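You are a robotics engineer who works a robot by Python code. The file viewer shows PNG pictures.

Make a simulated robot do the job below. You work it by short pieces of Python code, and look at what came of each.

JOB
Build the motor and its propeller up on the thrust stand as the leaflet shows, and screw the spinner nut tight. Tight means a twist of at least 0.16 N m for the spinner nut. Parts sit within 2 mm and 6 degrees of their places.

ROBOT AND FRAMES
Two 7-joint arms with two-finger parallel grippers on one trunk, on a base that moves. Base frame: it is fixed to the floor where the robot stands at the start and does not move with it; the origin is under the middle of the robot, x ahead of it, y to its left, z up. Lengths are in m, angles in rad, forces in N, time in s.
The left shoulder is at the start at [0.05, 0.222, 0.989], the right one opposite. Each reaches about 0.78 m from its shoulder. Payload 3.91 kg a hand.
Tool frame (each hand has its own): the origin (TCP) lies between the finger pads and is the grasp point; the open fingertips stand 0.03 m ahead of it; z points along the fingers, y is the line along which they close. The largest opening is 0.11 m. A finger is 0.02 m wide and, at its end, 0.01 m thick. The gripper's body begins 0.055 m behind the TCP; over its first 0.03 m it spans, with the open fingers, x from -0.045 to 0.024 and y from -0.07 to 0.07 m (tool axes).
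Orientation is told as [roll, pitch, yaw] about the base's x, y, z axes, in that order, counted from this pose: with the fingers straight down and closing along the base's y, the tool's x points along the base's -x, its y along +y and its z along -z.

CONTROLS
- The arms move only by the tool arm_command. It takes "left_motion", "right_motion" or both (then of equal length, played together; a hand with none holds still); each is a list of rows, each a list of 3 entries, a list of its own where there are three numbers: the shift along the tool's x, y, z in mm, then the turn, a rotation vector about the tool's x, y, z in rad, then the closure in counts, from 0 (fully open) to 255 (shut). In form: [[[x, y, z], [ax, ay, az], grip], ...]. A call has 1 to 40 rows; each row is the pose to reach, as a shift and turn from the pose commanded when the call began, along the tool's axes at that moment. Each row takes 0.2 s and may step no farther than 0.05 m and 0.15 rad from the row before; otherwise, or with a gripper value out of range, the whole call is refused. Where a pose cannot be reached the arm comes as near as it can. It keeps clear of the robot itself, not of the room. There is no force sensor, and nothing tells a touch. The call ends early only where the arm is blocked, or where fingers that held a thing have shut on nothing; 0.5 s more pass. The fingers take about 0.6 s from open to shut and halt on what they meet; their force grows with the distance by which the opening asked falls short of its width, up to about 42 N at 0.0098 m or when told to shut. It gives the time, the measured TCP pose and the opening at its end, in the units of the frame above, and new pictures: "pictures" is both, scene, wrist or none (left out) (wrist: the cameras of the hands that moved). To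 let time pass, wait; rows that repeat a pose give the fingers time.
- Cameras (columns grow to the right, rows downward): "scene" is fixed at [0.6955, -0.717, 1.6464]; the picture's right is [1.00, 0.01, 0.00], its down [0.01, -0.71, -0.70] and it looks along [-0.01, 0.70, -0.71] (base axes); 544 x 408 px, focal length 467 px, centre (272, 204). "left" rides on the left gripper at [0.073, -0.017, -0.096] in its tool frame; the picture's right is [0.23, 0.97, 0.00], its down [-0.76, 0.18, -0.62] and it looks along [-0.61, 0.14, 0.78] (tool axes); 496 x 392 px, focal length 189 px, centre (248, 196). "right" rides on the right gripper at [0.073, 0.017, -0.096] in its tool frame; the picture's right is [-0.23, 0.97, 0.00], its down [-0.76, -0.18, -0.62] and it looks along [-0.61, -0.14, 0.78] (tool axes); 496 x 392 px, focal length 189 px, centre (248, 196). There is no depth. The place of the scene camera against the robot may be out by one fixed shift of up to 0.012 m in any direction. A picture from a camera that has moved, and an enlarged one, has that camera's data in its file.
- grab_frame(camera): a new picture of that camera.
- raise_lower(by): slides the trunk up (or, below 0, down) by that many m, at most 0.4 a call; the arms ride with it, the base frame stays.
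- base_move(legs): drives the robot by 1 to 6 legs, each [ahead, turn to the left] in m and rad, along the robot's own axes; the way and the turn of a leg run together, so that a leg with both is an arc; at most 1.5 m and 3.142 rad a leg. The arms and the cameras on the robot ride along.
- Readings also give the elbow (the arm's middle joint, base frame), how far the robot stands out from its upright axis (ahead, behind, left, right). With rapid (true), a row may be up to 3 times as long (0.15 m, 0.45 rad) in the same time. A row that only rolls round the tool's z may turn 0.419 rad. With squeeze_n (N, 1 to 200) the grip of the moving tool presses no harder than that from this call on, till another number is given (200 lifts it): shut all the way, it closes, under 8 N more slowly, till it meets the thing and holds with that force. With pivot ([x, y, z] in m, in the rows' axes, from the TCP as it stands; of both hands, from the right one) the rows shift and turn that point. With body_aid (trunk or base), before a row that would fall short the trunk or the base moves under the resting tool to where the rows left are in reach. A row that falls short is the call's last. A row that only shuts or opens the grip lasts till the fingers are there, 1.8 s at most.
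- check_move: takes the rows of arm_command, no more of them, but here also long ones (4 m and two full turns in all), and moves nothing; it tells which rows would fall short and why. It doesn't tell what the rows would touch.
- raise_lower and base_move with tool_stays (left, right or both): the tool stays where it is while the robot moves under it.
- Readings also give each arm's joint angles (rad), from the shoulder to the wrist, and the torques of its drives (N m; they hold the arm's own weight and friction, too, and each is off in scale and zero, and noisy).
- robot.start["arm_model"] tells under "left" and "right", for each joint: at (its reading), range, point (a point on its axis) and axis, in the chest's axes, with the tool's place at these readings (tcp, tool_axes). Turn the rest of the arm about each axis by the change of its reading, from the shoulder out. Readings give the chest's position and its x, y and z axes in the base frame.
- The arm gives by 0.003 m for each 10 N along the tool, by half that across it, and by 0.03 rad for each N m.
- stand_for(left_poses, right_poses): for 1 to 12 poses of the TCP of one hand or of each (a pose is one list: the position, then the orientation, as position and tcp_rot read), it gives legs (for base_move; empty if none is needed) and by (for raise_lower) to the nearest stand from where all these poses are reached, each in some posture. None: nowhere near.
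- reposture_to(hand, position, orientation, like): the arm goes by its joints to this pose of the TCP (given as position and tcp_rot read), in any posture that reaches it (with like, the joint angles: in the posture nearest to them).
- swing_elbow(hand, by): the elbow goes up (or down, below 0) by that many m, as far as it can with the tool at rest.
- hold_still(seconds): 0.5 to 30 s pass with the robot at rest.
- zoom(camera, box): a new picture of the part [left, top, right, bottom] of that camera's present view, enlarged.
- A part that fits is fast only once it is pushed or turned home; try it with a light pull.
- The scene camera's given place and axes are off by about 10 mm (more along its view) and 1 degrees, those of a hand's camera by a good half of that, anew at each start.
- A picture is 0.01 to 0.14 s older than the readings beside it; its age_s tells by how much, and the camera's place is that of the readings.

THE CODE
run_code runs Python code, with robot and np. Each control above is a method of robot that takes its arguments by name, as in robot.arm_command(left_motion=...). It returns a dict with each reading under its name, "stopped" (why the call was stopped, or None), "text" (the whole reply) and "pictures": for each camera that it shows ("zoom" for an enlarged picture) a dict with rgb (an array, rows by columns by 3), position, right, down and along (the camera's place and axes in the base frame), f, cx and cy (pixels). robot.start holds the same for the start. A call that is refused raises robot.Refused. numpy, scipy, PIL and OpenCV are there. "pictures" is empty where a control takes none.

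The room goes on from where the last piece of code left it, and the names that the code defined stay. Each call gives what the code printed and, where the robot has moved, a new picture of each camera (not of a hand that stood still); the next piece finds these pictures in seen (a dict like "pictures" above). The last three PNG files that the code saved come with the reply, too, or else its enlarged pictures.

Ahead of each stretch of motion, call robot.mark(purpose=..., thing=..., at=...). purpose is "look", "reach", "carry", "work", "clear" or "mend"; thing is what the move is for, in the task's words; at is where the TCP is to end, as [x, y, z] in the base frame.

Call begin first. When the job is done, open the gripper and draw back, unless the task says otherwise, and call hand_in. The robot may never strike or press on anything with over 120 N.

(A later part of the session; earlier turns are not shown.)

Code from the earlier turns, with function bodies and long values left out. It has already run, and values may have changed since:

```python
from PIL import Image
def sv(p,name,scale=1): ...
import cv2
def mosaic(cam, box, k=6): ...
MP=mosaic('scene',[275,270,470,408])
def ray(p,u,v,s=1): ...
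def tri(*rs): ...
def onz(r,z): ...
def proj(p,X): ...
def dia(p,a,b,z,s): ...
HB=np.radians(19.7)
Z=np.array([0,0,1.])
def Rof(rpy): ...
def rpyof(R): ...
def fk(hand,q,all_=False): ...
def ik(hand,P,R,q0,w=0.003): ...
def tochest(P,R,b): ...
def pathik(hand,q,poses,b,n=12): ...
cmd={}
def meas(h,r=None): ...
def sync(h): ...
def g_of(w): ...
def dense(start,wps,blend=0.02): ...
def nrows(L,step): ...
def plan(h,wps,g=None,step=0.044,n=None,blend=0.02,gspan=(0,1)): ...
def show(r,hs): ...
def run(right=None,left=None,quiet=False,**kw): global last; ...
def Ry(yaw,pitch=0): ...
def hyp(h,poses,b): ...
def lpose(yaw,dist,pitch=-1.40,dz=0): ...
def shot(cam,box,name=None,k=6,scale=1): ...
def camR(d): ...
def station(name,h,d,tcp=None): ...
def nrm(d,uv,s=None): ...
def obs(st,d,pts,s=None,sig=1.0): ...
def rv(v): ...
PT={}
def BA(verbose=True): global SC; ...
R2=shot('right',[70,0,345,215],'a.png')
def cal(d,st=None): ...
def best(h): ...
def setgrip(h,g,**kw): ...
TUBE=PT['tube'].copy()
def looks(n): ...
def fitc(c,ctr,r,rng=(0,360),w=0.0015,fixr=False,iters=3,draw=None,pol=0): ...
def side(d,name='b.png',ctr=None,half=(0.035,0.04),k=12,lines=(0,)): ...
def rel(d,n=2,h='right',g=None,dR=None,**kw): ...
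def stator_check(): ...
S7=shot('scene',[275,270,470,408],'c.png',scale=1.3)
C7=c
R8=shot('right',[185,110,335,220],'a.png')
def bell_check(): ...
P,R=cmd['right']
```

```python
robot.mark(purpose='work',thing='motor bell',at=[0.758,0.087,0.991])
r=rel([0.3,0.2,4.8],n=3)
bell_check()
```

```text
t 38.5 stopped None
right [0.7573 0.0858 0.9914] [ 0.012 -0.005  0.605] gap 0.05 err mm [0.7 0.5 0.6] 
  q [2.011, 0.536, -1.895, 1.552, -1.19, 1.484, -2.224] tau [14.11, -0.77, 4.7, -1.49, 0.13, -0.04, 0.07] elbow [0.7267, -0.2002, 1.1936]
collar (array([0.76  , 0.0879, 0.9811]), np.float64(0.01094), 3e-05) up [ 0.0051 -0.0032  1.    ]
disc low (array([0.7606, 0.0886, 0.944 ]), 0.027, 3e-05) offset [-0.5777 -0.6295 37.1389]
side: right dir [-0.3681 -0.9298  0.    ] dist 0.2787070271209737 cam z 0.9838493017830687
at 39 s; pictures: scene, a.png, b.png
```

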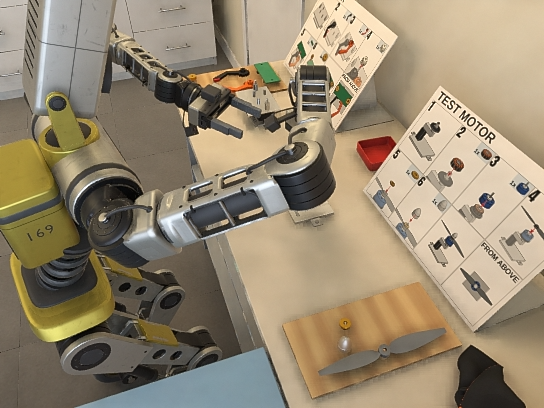

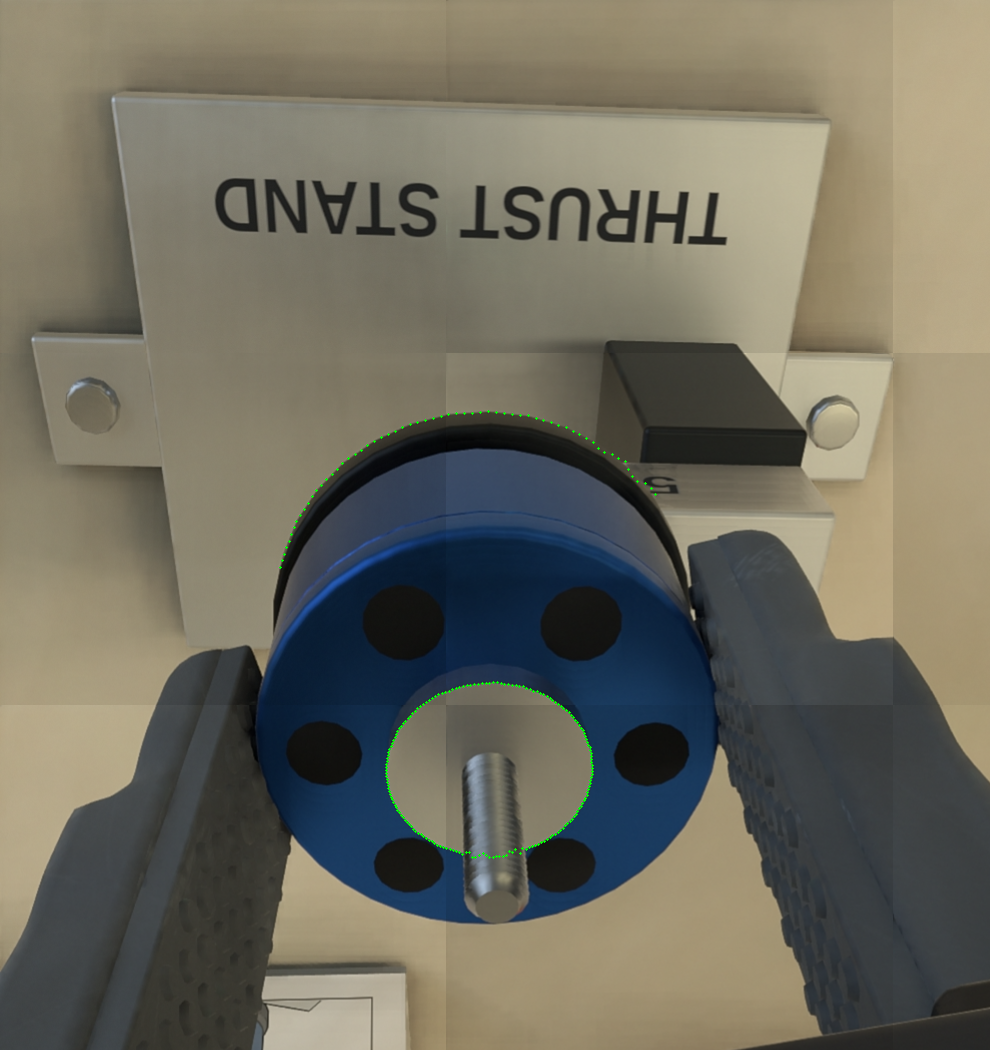

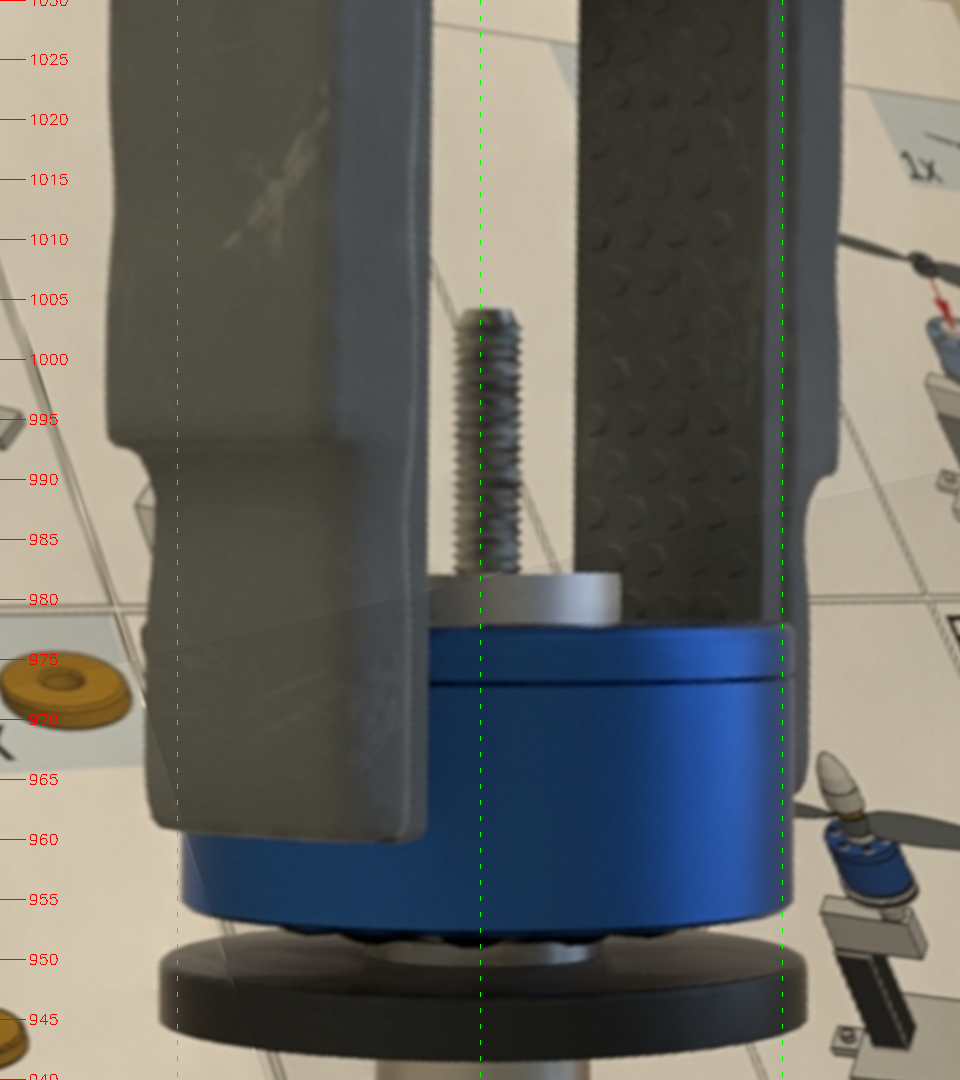

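```python
robot.mark(purpose='carry',thing='motor bell',at=[0.758,0.087,0.989])
r=rel([0.4,0.3,-3.5],n=2)
robot.mark(purpose='clear',thing='motor bell',at=[0.758,0.087,1.05])
r=setgrip('right',g_of(0.066))
cmd['right']=best('right')
G=np.array([0.8828,-0.3127,0.9015])
robot.mark(purpose='reach',thing='propeller',at=G.tolist())
p0,R=cmd['right']
rows=plan('right',[(p0+[0,0,0.075],R),(G+[0,0,0.085],Ry(HB)),(G+[0,0,0.02],Ry(HB))],blend=0.014,g=g_of(0.044),gspan=(0.35,0.7))
t=robot.check_move(right_motion=rows)['text'];print(t)
print([np.round(p0+R@np.array(x[0])/1000,3) for x in rows[:5]])
if 'every row' in t:
    r=run(rows)
    R9=shot('right',[160,0,345,220],'a.png')
    side(shot('left',[205,35,310,145]),ctr=np.r_[TUBE[:2],0.985],half=(0.04,0.045),lines=(0,-25.2,25.2))
    S9=shot('scene',[265,135,345,235],'c.png',scale=2)
```

```text
t 39.1 stopped None
right [0.7576 0.0863 0.9893] [ 0.012 -0.005  0.605] gap 0.05 err mm [0.6 0.7 2. ] 
  q [2.005, 0.536, -1.897, 1.553, -1.196, 1.478, -2.222] tau [12.32, -0.5, 3.8, -0.98, -0.01, -0.23, 0.13] elbow [0.7244, -0.202, 1.1952]
t 39.7 stopped None
right [0.7579 0.0858 0.9869] [ 0.01  -0.008  0.603] gap 0.0657 err mm [ 0.9  0.2 -0.4] 
  q [2.005, 0.536, -1.899, 1.557, -1.197, 1.475, -2.22] tau [13.13, -0.2, 4.43, -1.32, 0.1, -0.08, 0.09] elbow [0.7268, -0.2001, 1.1947]
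every row is in reach
[array([0.758, 0.087, 1.001]), array([0.758, 0.086, 1.03 ]), array([0.762, 0.074, 1.058]), array([0.774, 0.035, 1.052]), array([ 0.787, -0.006,  1.044])]
t 43.2 stopped None
right [ 0.8831 -0.3116  0.9238] [-0.005  0.001  0.343] gap 0.0434 err mm [0.3 1.1 2.3] 
  q [2.077, 1.548, -2.009, 1.567, -1.566, 1.642, -2.885] tau [6.54, -5.28, 4.88, 0.94, 0.0, -0.05, 0.13] elbow [0.6315, -0.456, 1.0925]
side: right dir [-0.3681 -0.9298  0.    ] dist 0.27871781449483474 cam z 0.983943267044433
at 43 s; pictures: scene, right, a.png, b.png, c.png
```

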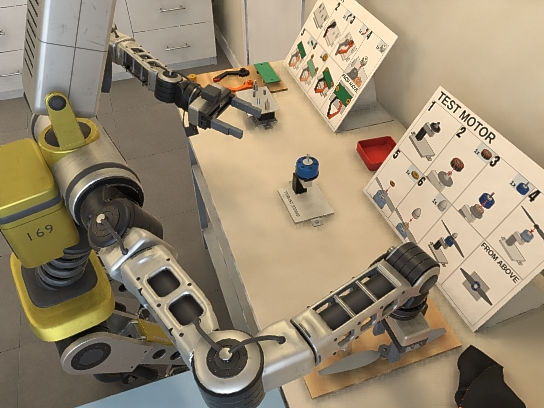

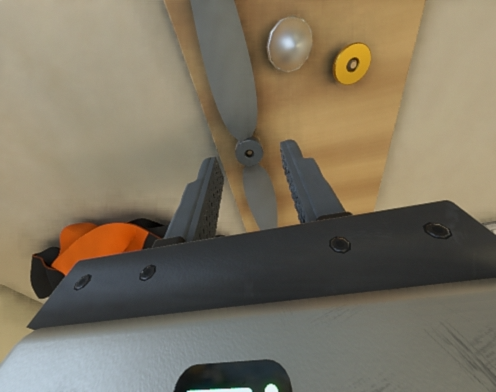

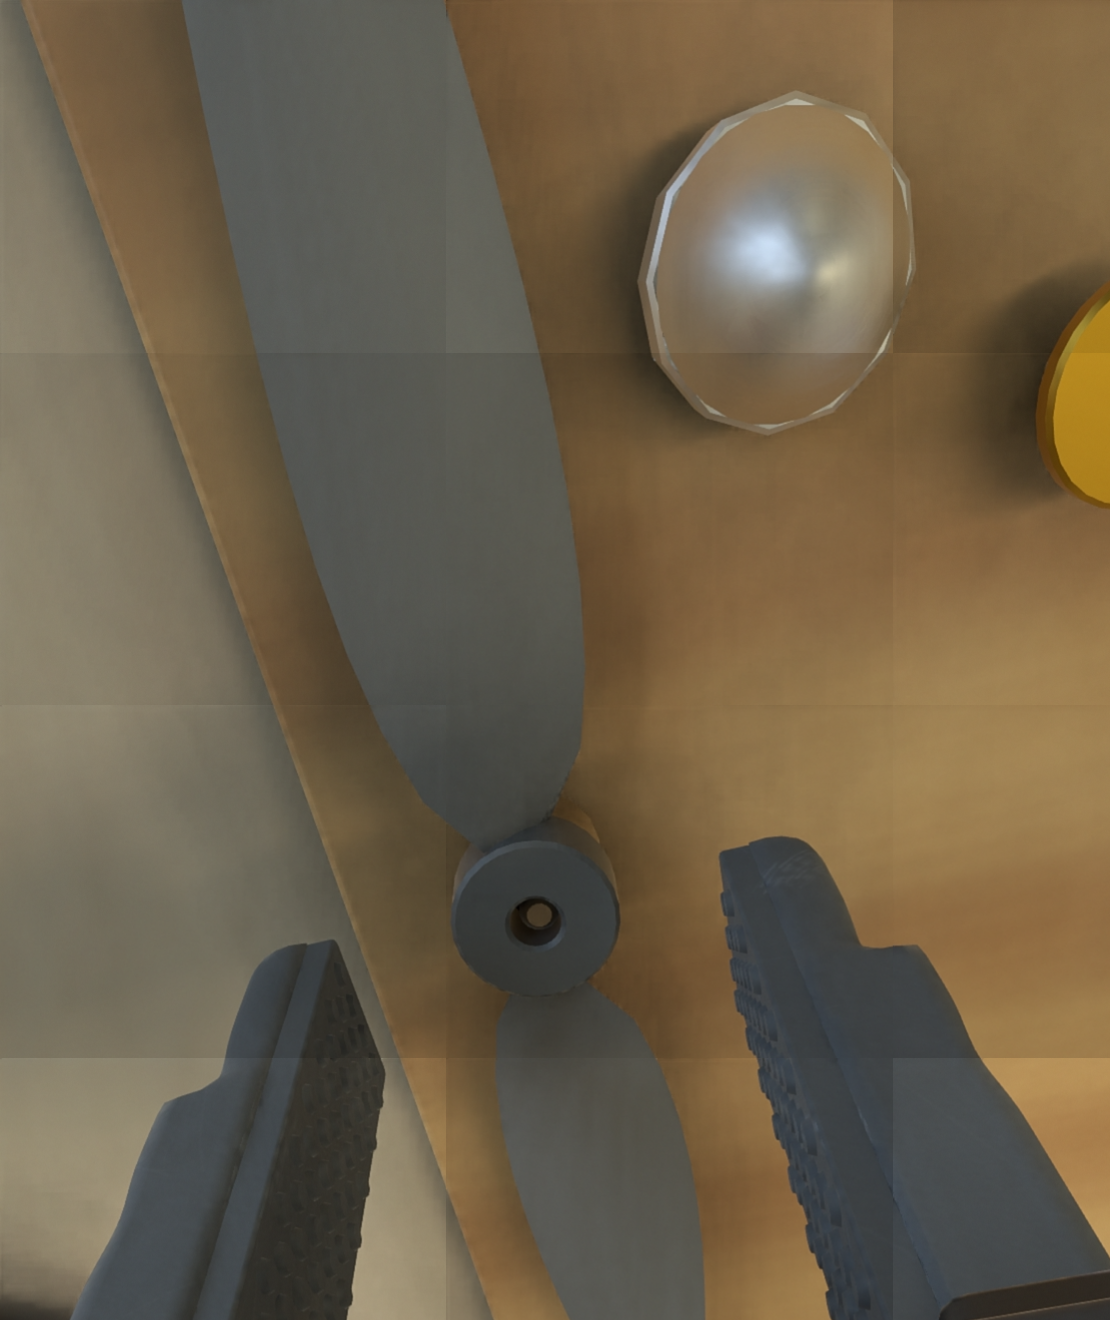

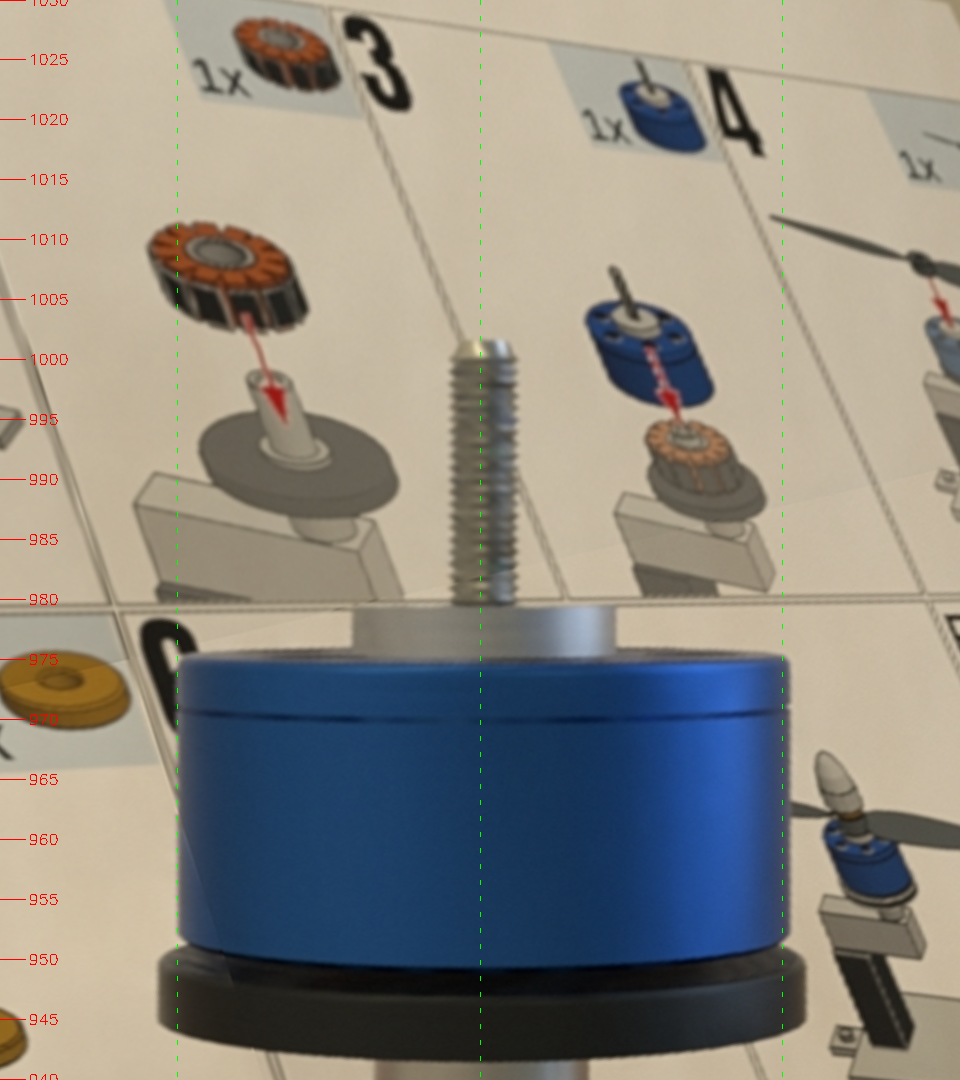

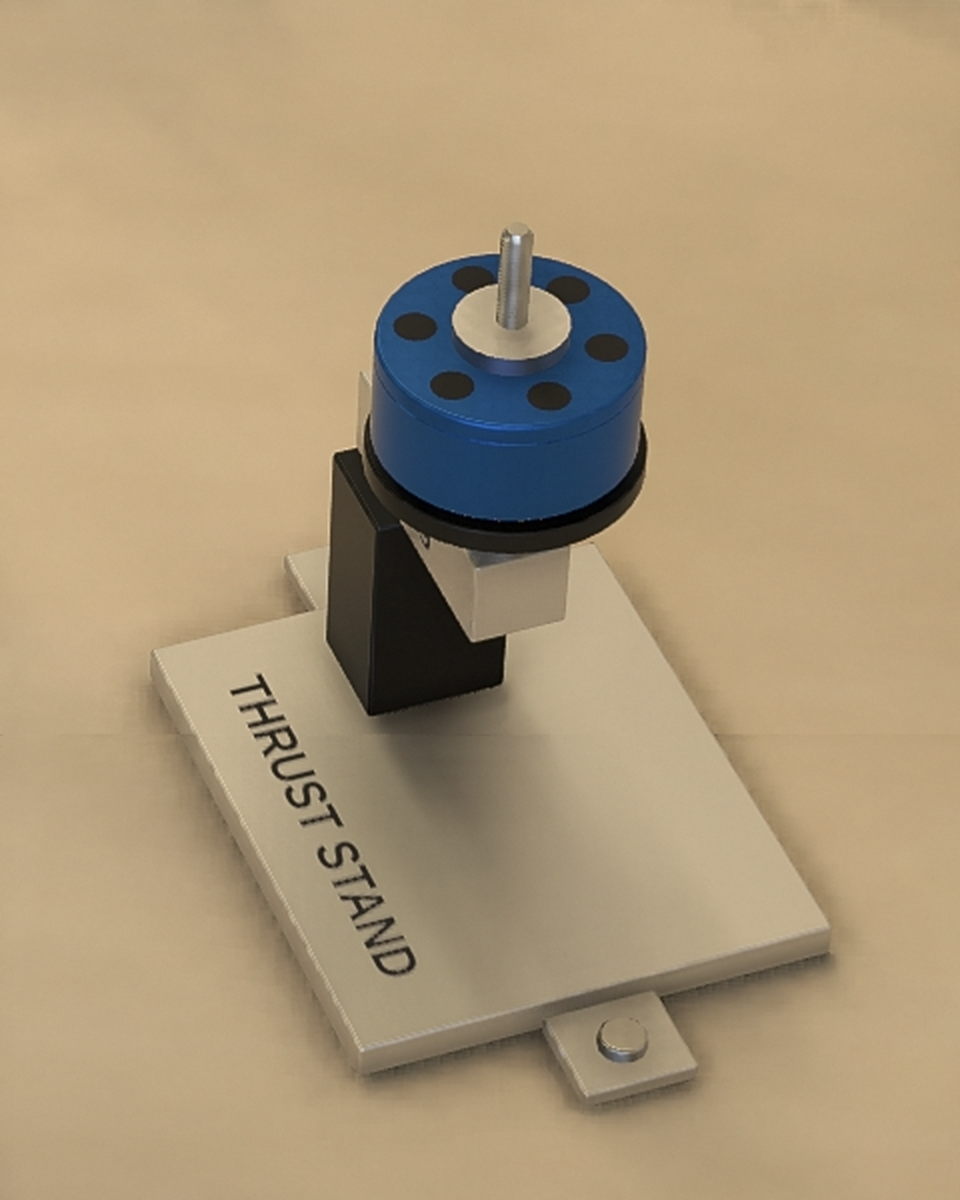

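```python
P,R=best('right'); c=cal(R9,(P,R)); C9=c; print(P,cmd['right'][0])
dr=R9['rgb'].copy()
h1=onz(ray(c,535,923.5),PT['hub'][2]);print('hub',h1, fitc(c,h1-[0,0,.0006],0.011,rng=[(-70,-10),(50,110)],draw=dr,w=0.001))
print('hub tri',tri(ray(c,535,923.5),ray(C7,345,813),ray(cal(S7),855,621,1.3)))
c2=cal(R2,'R2')
# hub thickness from the earlier oblique view
for z in [0.8725,0.8715,0.8705,0.8695]:
    print(z,np.linalg.norm((onz(ray(c2,327,300),z)-PT['hub'])[:2]),np.linalg.norm((onz(ray(cal(dict(MP,cam='scene')),848,683,1.3),z)-PT['hub'])[:2]))
vs=[(797,90),(868,113),(910,179),(916,270),(890,352),(834,411),(766,436),(701,418),(653,361),(638,281),(661,191),(722,120)]
X=np.array([onz(ray(c,*v),0.868) for v in vs]);NUT=X.mean(0);d=X-NUT;print('nut',NUT,np.linalg.norm(d,axis=1),np.degrees(np.arctan2(d[:,1],d[:,0]))%30)
SH=tri(ray(cal(S9),517,229,2),(np.r_[TUBE[:2],0.9],Z));print('shaft top',SH)
# thread hand
z=robot.zoom(camera='left',box=[210,70,292.67,135.33])['pictures']['zoom']; z['cam']='left'; z['tcp']={'left':meas('left')}
side(z,ctr=np.r_[TUBE[:2],0.991],half=(0.008,0.013),k=40,lines=());
Image.fromarray(R8['rgb'][380:575,340:470][::-1,::-1]).resize((650,975),Image.LANCZOS).save('c.png')
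```

```text
[ 0.8833 -0.312   0.9232] [ 0.8828 -0.3127  0.9215]
hub [ 0.8839 -0.3127  0.8797] (array([ 0.884 , -0.3126,  0.8791]), np.float64(0.01095), 3e-05)
hub tri (array([ 0.8826, -0.3129,  0.8803]), [np.float64(1.0), np.float64(1.3), np.float64(0.4)])
0.8725 0.01219172079902578 0.011974212489912105
0.8715 0.011700975988247325 0.011430786619055671
0.8705 0.011210995420074935 0.010889202470929407
0.8695 0.010721883870645248 0.010349749171893314
nut [ 0.8161 -0.2956  0.868 ] [0.0136 0.0138 0.0138 0.0138 0.014  0.0137 0.0137 0.0138 0.0142 0.0143 0.014  0.0135] [7.1862 6.9335 8.261  8.018  9.6209 9.6579 8.4376 7.2308 6.4127 8.3789 9.122  7.75  ]
shaft top (array([0.7603, 0.0879, 1.0002]), [np.float64(0.2), np.float64(0.2)])
side: right dir [-0.3681 -0.9298  0.    ] dist 0.27871781449483474 cam z 0.983943267044433
at 43 s; pictures: b.png, c.png
```

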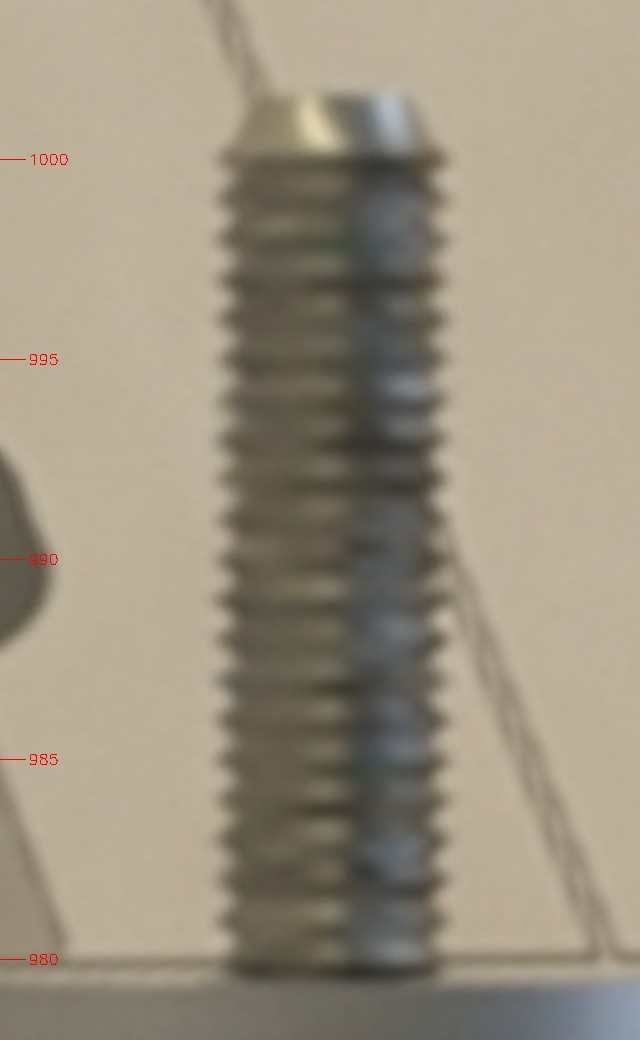

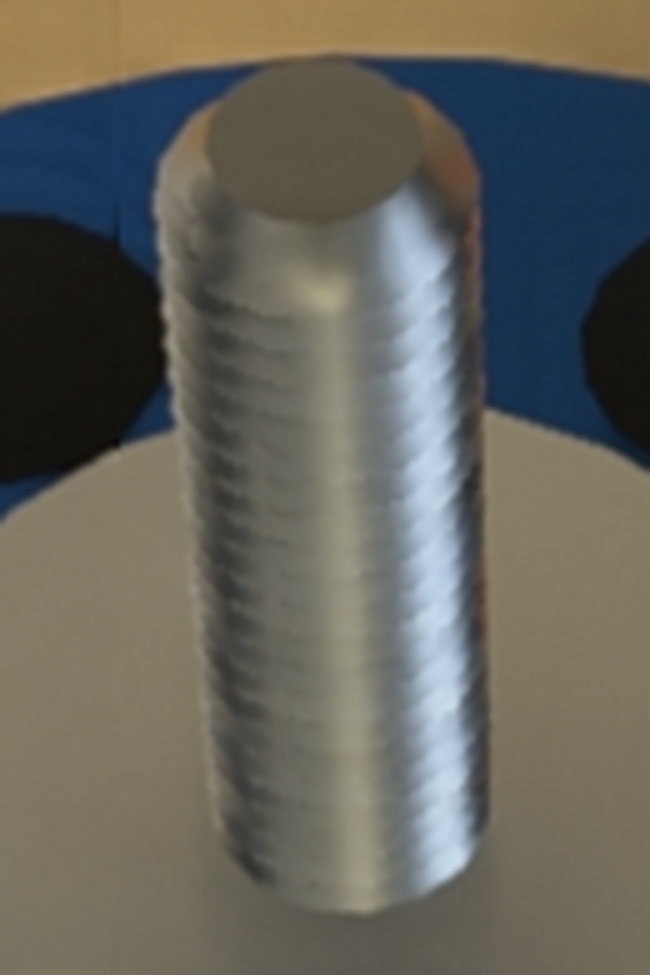

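```python
G=np.array([0.8831,-0.3131,0.9005])
r=run(plan('right',[(G,Ry(HB))],n=4))
d=shot('right',[185,110,335,220]); P,R=best('right'); c=cal(d,(P,R))
a=fitc(c,[0.8835,-0.3127,0.8794],0.011,rng=[(-70,-10),(50,110)],w=0.002); o=R.T@(a[0]-P);print(a,o)
if abs(o[1])<0.0012 and abs(o[0])<0.003 and 0.0203<o[2]<0.024:
    r=setgrip('right',255)
R10=shot('right',[185,110,335,220],'a.png')
```

```text
t 44.3 stopped None
right [ 0.8805 -0.3132  0.9031] [-0.005  0.001  0.341] gap 0.0434 err mm [-2.6 -0.1  2.6] 
  q [2.032, 1.553, -2.032, 1.567, -1.567, 1.574, -2.889] tau [6.43, -5.64, 4.69, 0.92, 0.12, -0.11, 0.12] elbow [0.6302, -0.4585, 1.0942]
(array([ 0.8827, -0.3122,  0.8794]), np.float64(0.01098), 4e-05) [-0.0009  0.0009  0.0225]
t 45.3 stopped None
right [ 0.8805 -0.313   0.9031] [-0.005  0.001  0.343] gap 0.0209 err mm [-2.6  0.1  2.6] 
  q [2.032, 1.553, -2.032, 1.569, -1.567, 1.574, -2.889] tau [6.2, -5.42, 4.67, 0.61, 0.07, -0.06, 0.09] elbow [0.6317, -0.4561, 1.0909]
at 45 s; pictures: scene, right, a.png
```

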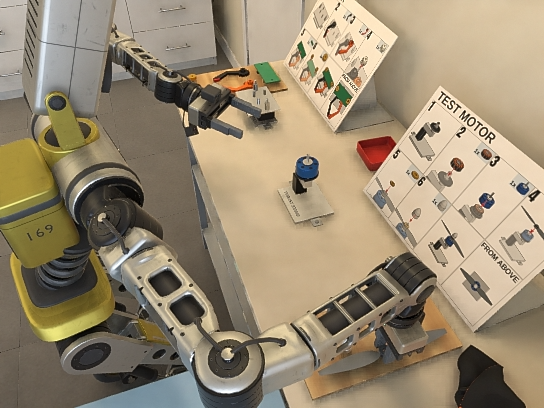

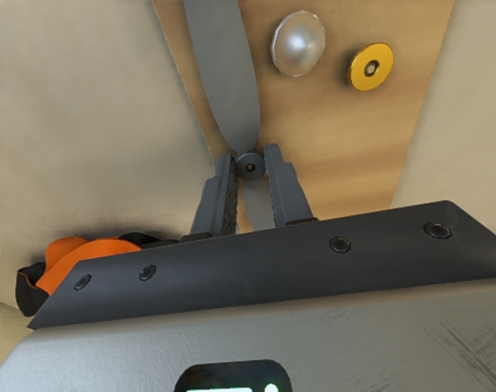

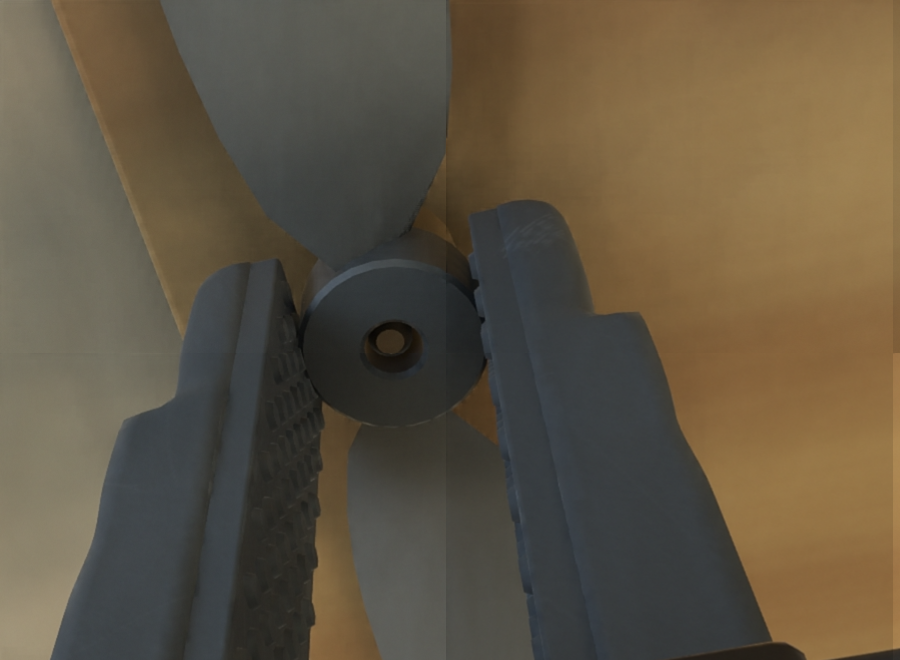

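```python
P,R=best('right'); c=cal(R10,(P,R))
a=onz(ray(c,392,349),0.880); offH=R.T@(a-P); print(a,offH)
Pc,Rc=cmd['right']
Rt=rv([0,0,-np.pi/2])@Rc
T=np.r_[TUBE[:2],1.0005+0.010+0.004]-Rt@offH
robot.mark(purpose='carry',thing='propeller',at=(T-[0,0,0.026]).tolist())
rows=plan('right',[(Pc+[0,0,0.08],Rc),([0.825,-0.12,1.07],rv([0,0,-0.9])@Rc),(T+[0.003,-0.012,0.03],Rt),(T,Rt)],blend=0.018,step=0.04)
t=robot.check_move(right_motion=rows)['text'];print(t,len(rows))
if 'every row' in t:
    r=run(rows)
    R11=shot('right',[170,50,335,225],'a.png')
    side(shot('left',[195,35,320,155]),ctr=np.r_[TUBE[:2],0.995],half=(0.04,0.04),lines=(0,-11,11))
```

```text
[ 0.8828 -0.3132  0.88  ] [-0.0005 -0.0003  0.0219]
every row is in reach 18
t 49.4 stopped None
right [0.7623 0.0877 1.039 ] [ 0.001  0.    -1.229] gap 0.0209 err mm [ 1.7 -0.8  2.6] 
  q [2.149, 0.476, -1.97, 1.456, -1.058, 1.532, -0.464] tau [12.88, -0.64, 4.3, -1.83, 0.03, -0.2, 0.07] elbow [0.7073, -0.1922, 1.2304]
side: right dir [-0.3676 -0.93    0.    ] dist 0.27857115539523963 cam z 0.9837403114890465
at 49 s; pictures: scene, right, a.png, b.png
```

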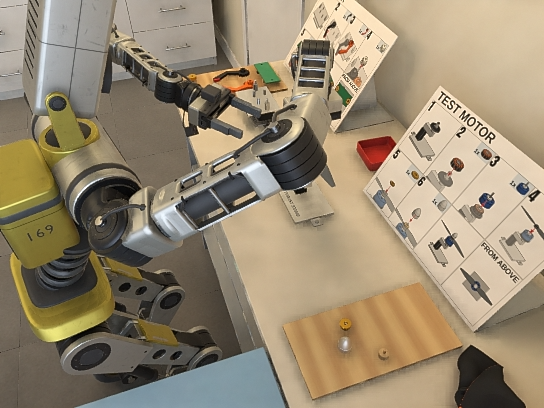

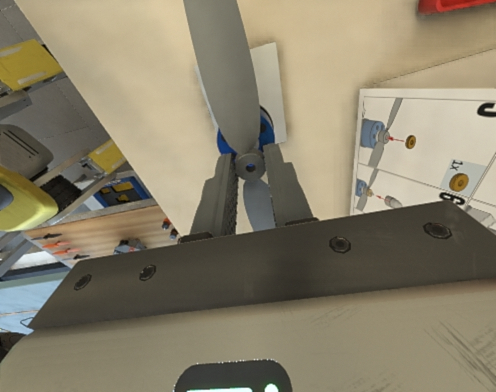

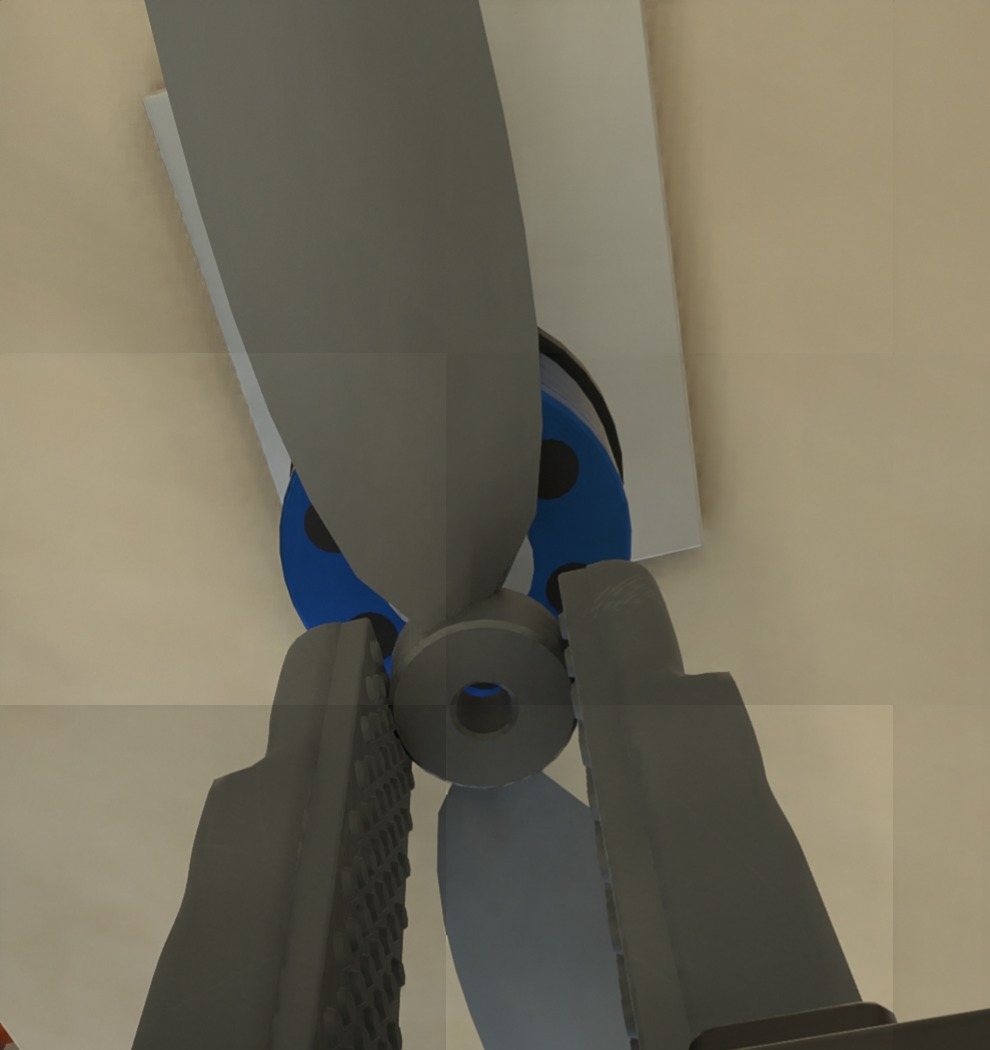

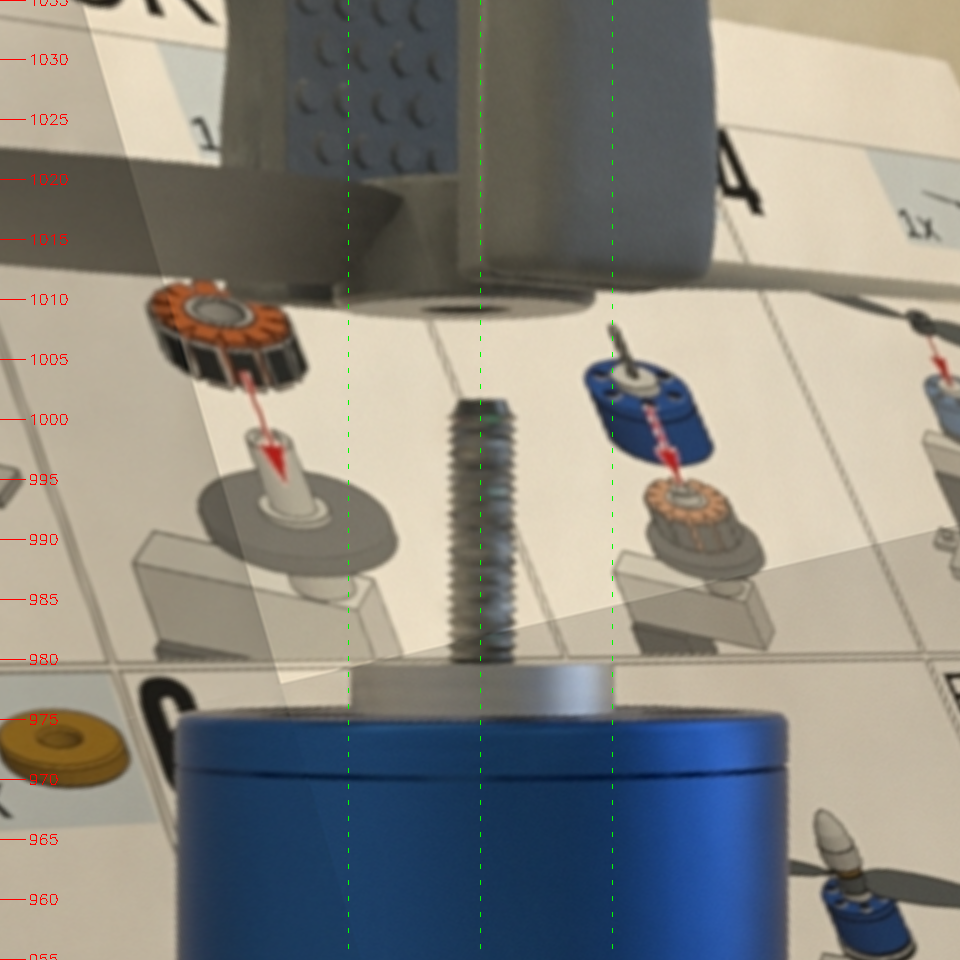

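```python
RD_=np.array([-0.3678,-0.9299])
def lat(d,offX,dleft=None,name='a.png'):
    P,R=best('right'); c=cal(d,(P,R)); dr=d['rgb'].copy()
    f=TUBE-c['position'];f[2]=0;f/=np.linalg.norm(f);n=np.cross(f,Z);a0=np.degrees(np.arctan2(f[1],f[0]))
    b=fitc(c,np.r_[TUBE[:2],0.974],0.0251,rng=[(a0+55,a0+88),(a0-88,a0-55)] if 'RNG' not in globals() else [(a0+x,a0+y) for x,y in RNG],draw=dr,w=0.002)
    H=P+R@offX; print('bell',b,'part',H,'offset',1000*(H-b[0]),'lateral',1000*(H-b[0])@n,'n',n)
    p=proj(c,H);cv2.circle(dr,(int(p[0]),int(p[1])),2,(255,0,0),-1)
    Image.fromarray(dr).save(name)
    if dleft is not None:
        o=np.linalg.solve(np.array([n[:2],RD_]),[1000*(H-b[0])@n,dleft]);print('combined',o);return o
RNG=[(72,100),(-105,-45)]
o=lat(R11,offH,-1.4)
RNG=[(45,105),(-100,-72)]
o=lat(R11,offH,-1.4,'b.png')
```

```text
bell (array([0.7591, 0.0869, 0.974 ]), np.float64(0.02524), 4e-05) part [0.7619 0.0871 1.0176] offset [ 2.7426  0.2051 43.6084] lateral -2.7444572573468973 n [-0.9903 -0.139   0.    ]
combined [2.7105 0.4335]
bell (array([0.7591, 0.0872, 0.974 ]), np.float64(0.02522), 5e-05) part [0.7619 0.0871 1.0176] offset [ 2.8008 -0.0243 43.6084] lateral -2.770224398206786 n [-0.9903 -0.139   0.    ]
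combined [2.7381 0.4226]
at 49 s; pictures: a.png, b.png
```

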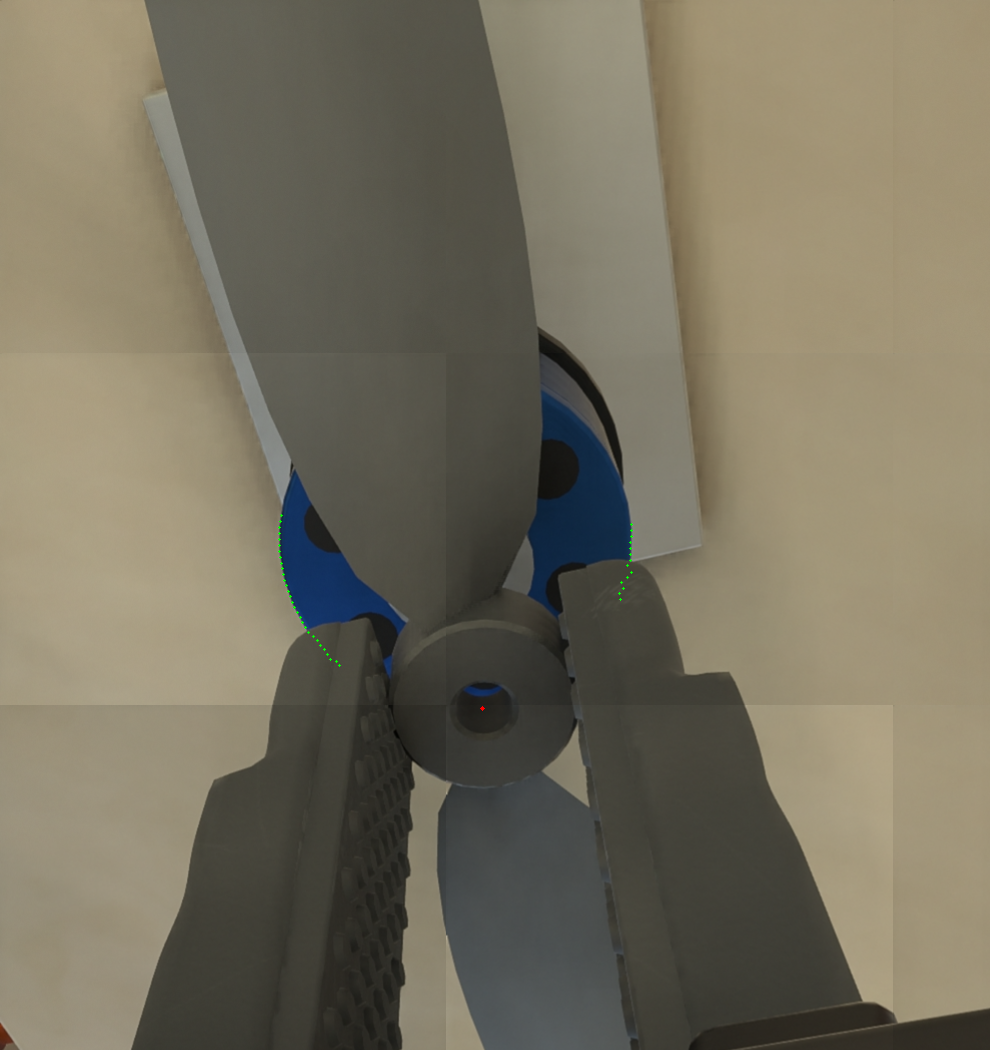

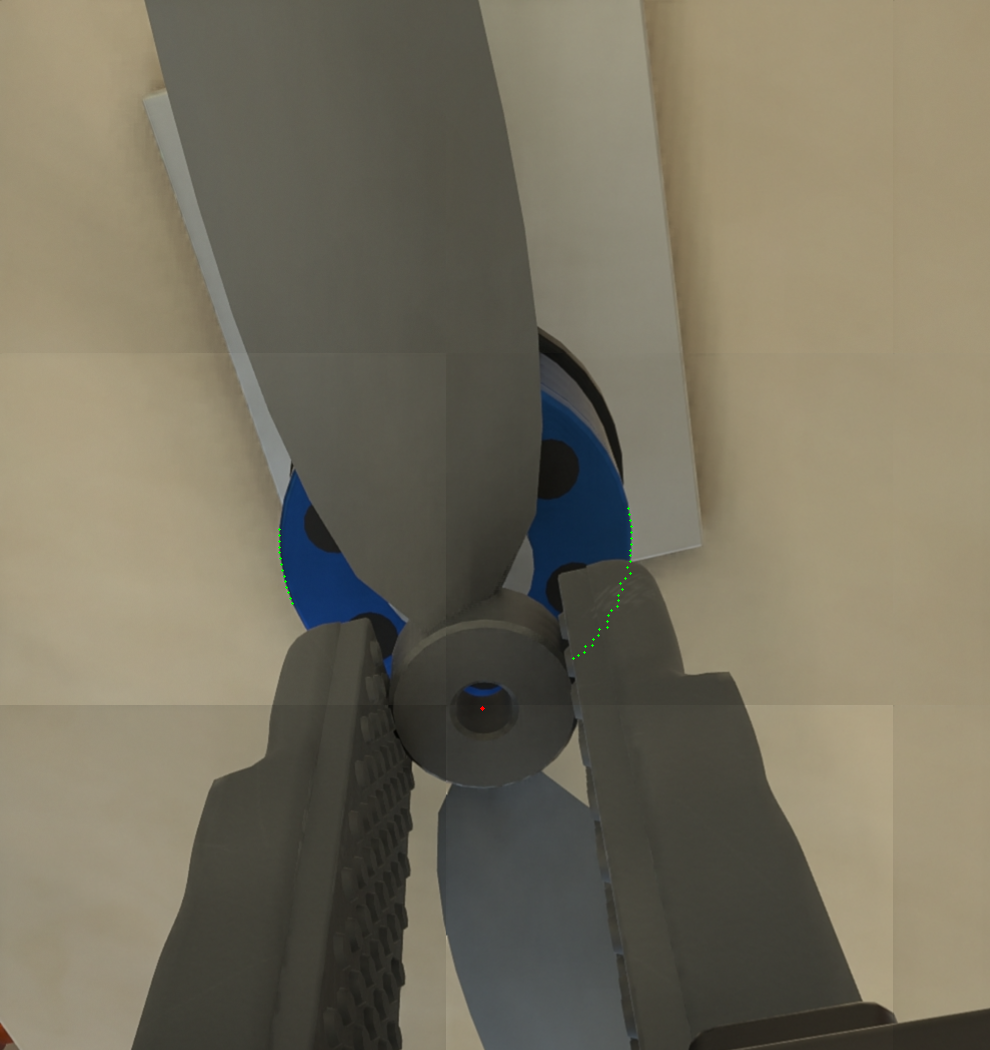

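```python
r=rel([-2.5,-0.2,-5.8],n=2)
RNG=[(78,105),(-105,-55)]
def hub_check(off_=None):
    d=shot('right',[170,50,335,225]); lat(d,offH if off_ is None else off_)
    side(shot('left',[205,45,300,135]),ctr=np.r_[TUBE[:2],0.995],half=(0.025,0.025),k=20,lines=(0,-11,11)); return d
d=hub_check()
```

```text
t 50.3 stopped None
right [0.7584 0.0897 1.031 ] [ 0.004 -0.001 -1.227] gap 0.0209 err mm [0.3 1.4 0.4] 
  q [2.138, 0.48, -1.972, 1.478, -1.068, 1.513, -0.45] tau [13.84, -0.21, 4.06, -1.94, 0.07, -0.17, 0.11] elbow [0.709, -0.1959, 1.229]
bell (array([0.7592, 0.0884, 0.974 ]), np.float64(0.02506), 6e-05) part [0.7588 0.0885 1.0084] offset [-0.3583  0.1122 34.3724] lateral 0.3314041093372542 n [-0.9828 -0.1847  0.    ]
side: right dir [-0.3679 -0.9298  0.    ] dist 0.27860740032518194 cam z 0.9837399519517038
at 50 s; pictures: scene, right, a.png, b.png
```

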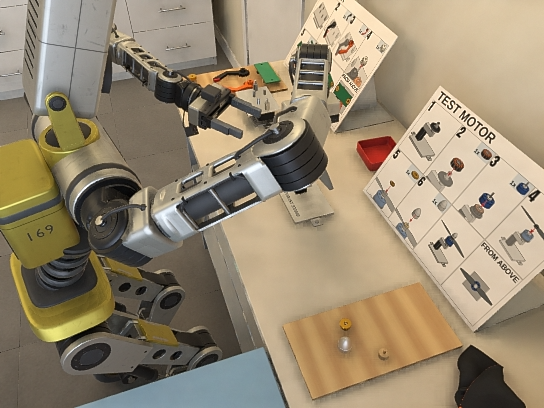

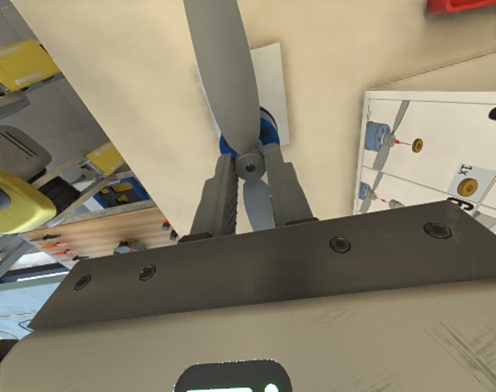

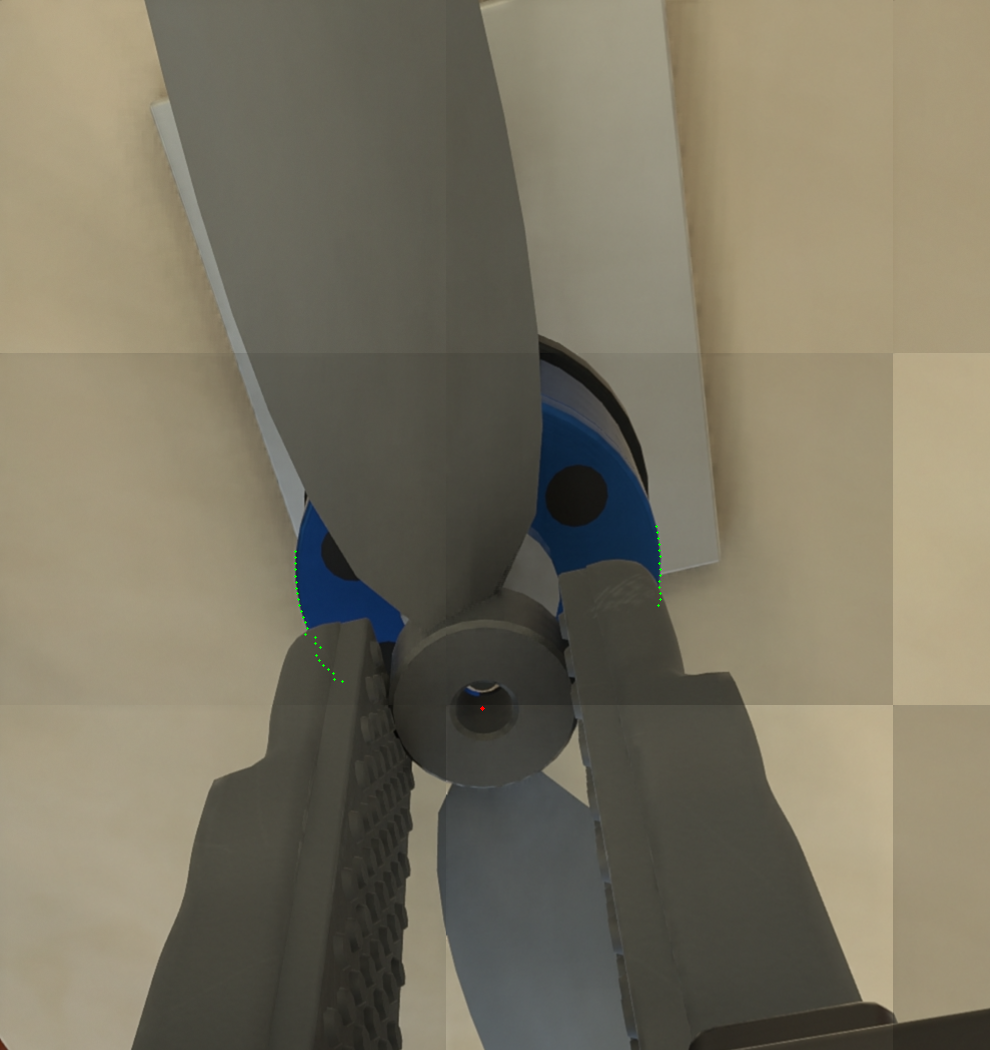

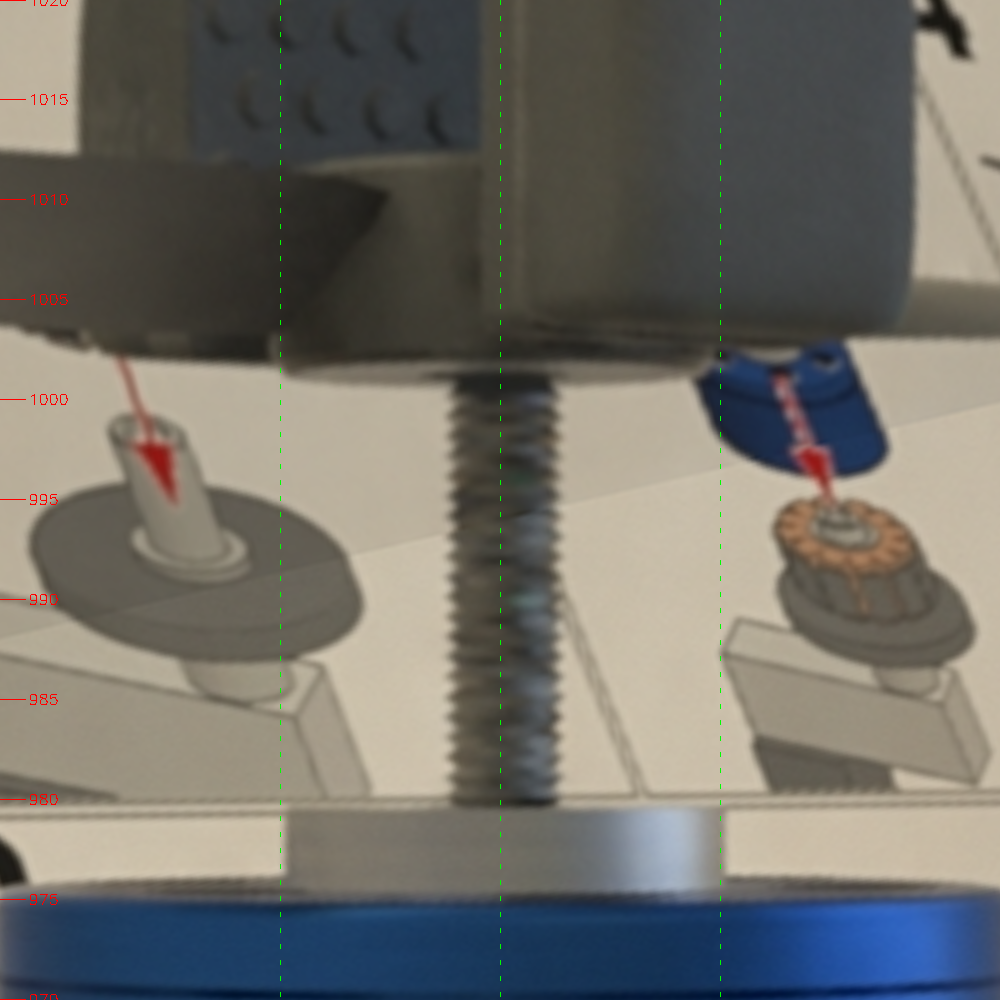

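```python
P,R=cmd['right']
r=run(plan('right',[(P+np.array([0.45,-0.7,-0.8])/1000,R),(P+np.array([0.8,-0.7,-22.7])/1000,R)],n=7,blend=0))
d=hub_check()
```

```text
t 51.9 stopped None
right [0.759  0.0873 1.0099] [ 0.006  0.001 -1.229] gap 0.0209 err mm [ 0.1 -0.3  2. ] 
  q [2.107, 0.494, -1.986, 1.517, -1.101, 1.466, -0.431] tau [11.94, -0.7, 3.11, -0.82, 0.31, 0.06, 0.1] elbow [0.7157, -0.1968, 1.2188]
bell (array([0.7594, 0.0876, 0.974 ]), np.float64(0.0252), 6e-05) part [0.7593 0.0869 0.9875] offset [-0.043  -0.7455 13.5475] lateral 0.17929488244079075 n [-0.983  -0.1838  0.    ]
side: right dir [-0.3673 -0.9301  0.    ] dist 0.27879540508743617 cam z 0.9839912283686111
at 52 s; pictures: scene, right, a.png, b.png
```

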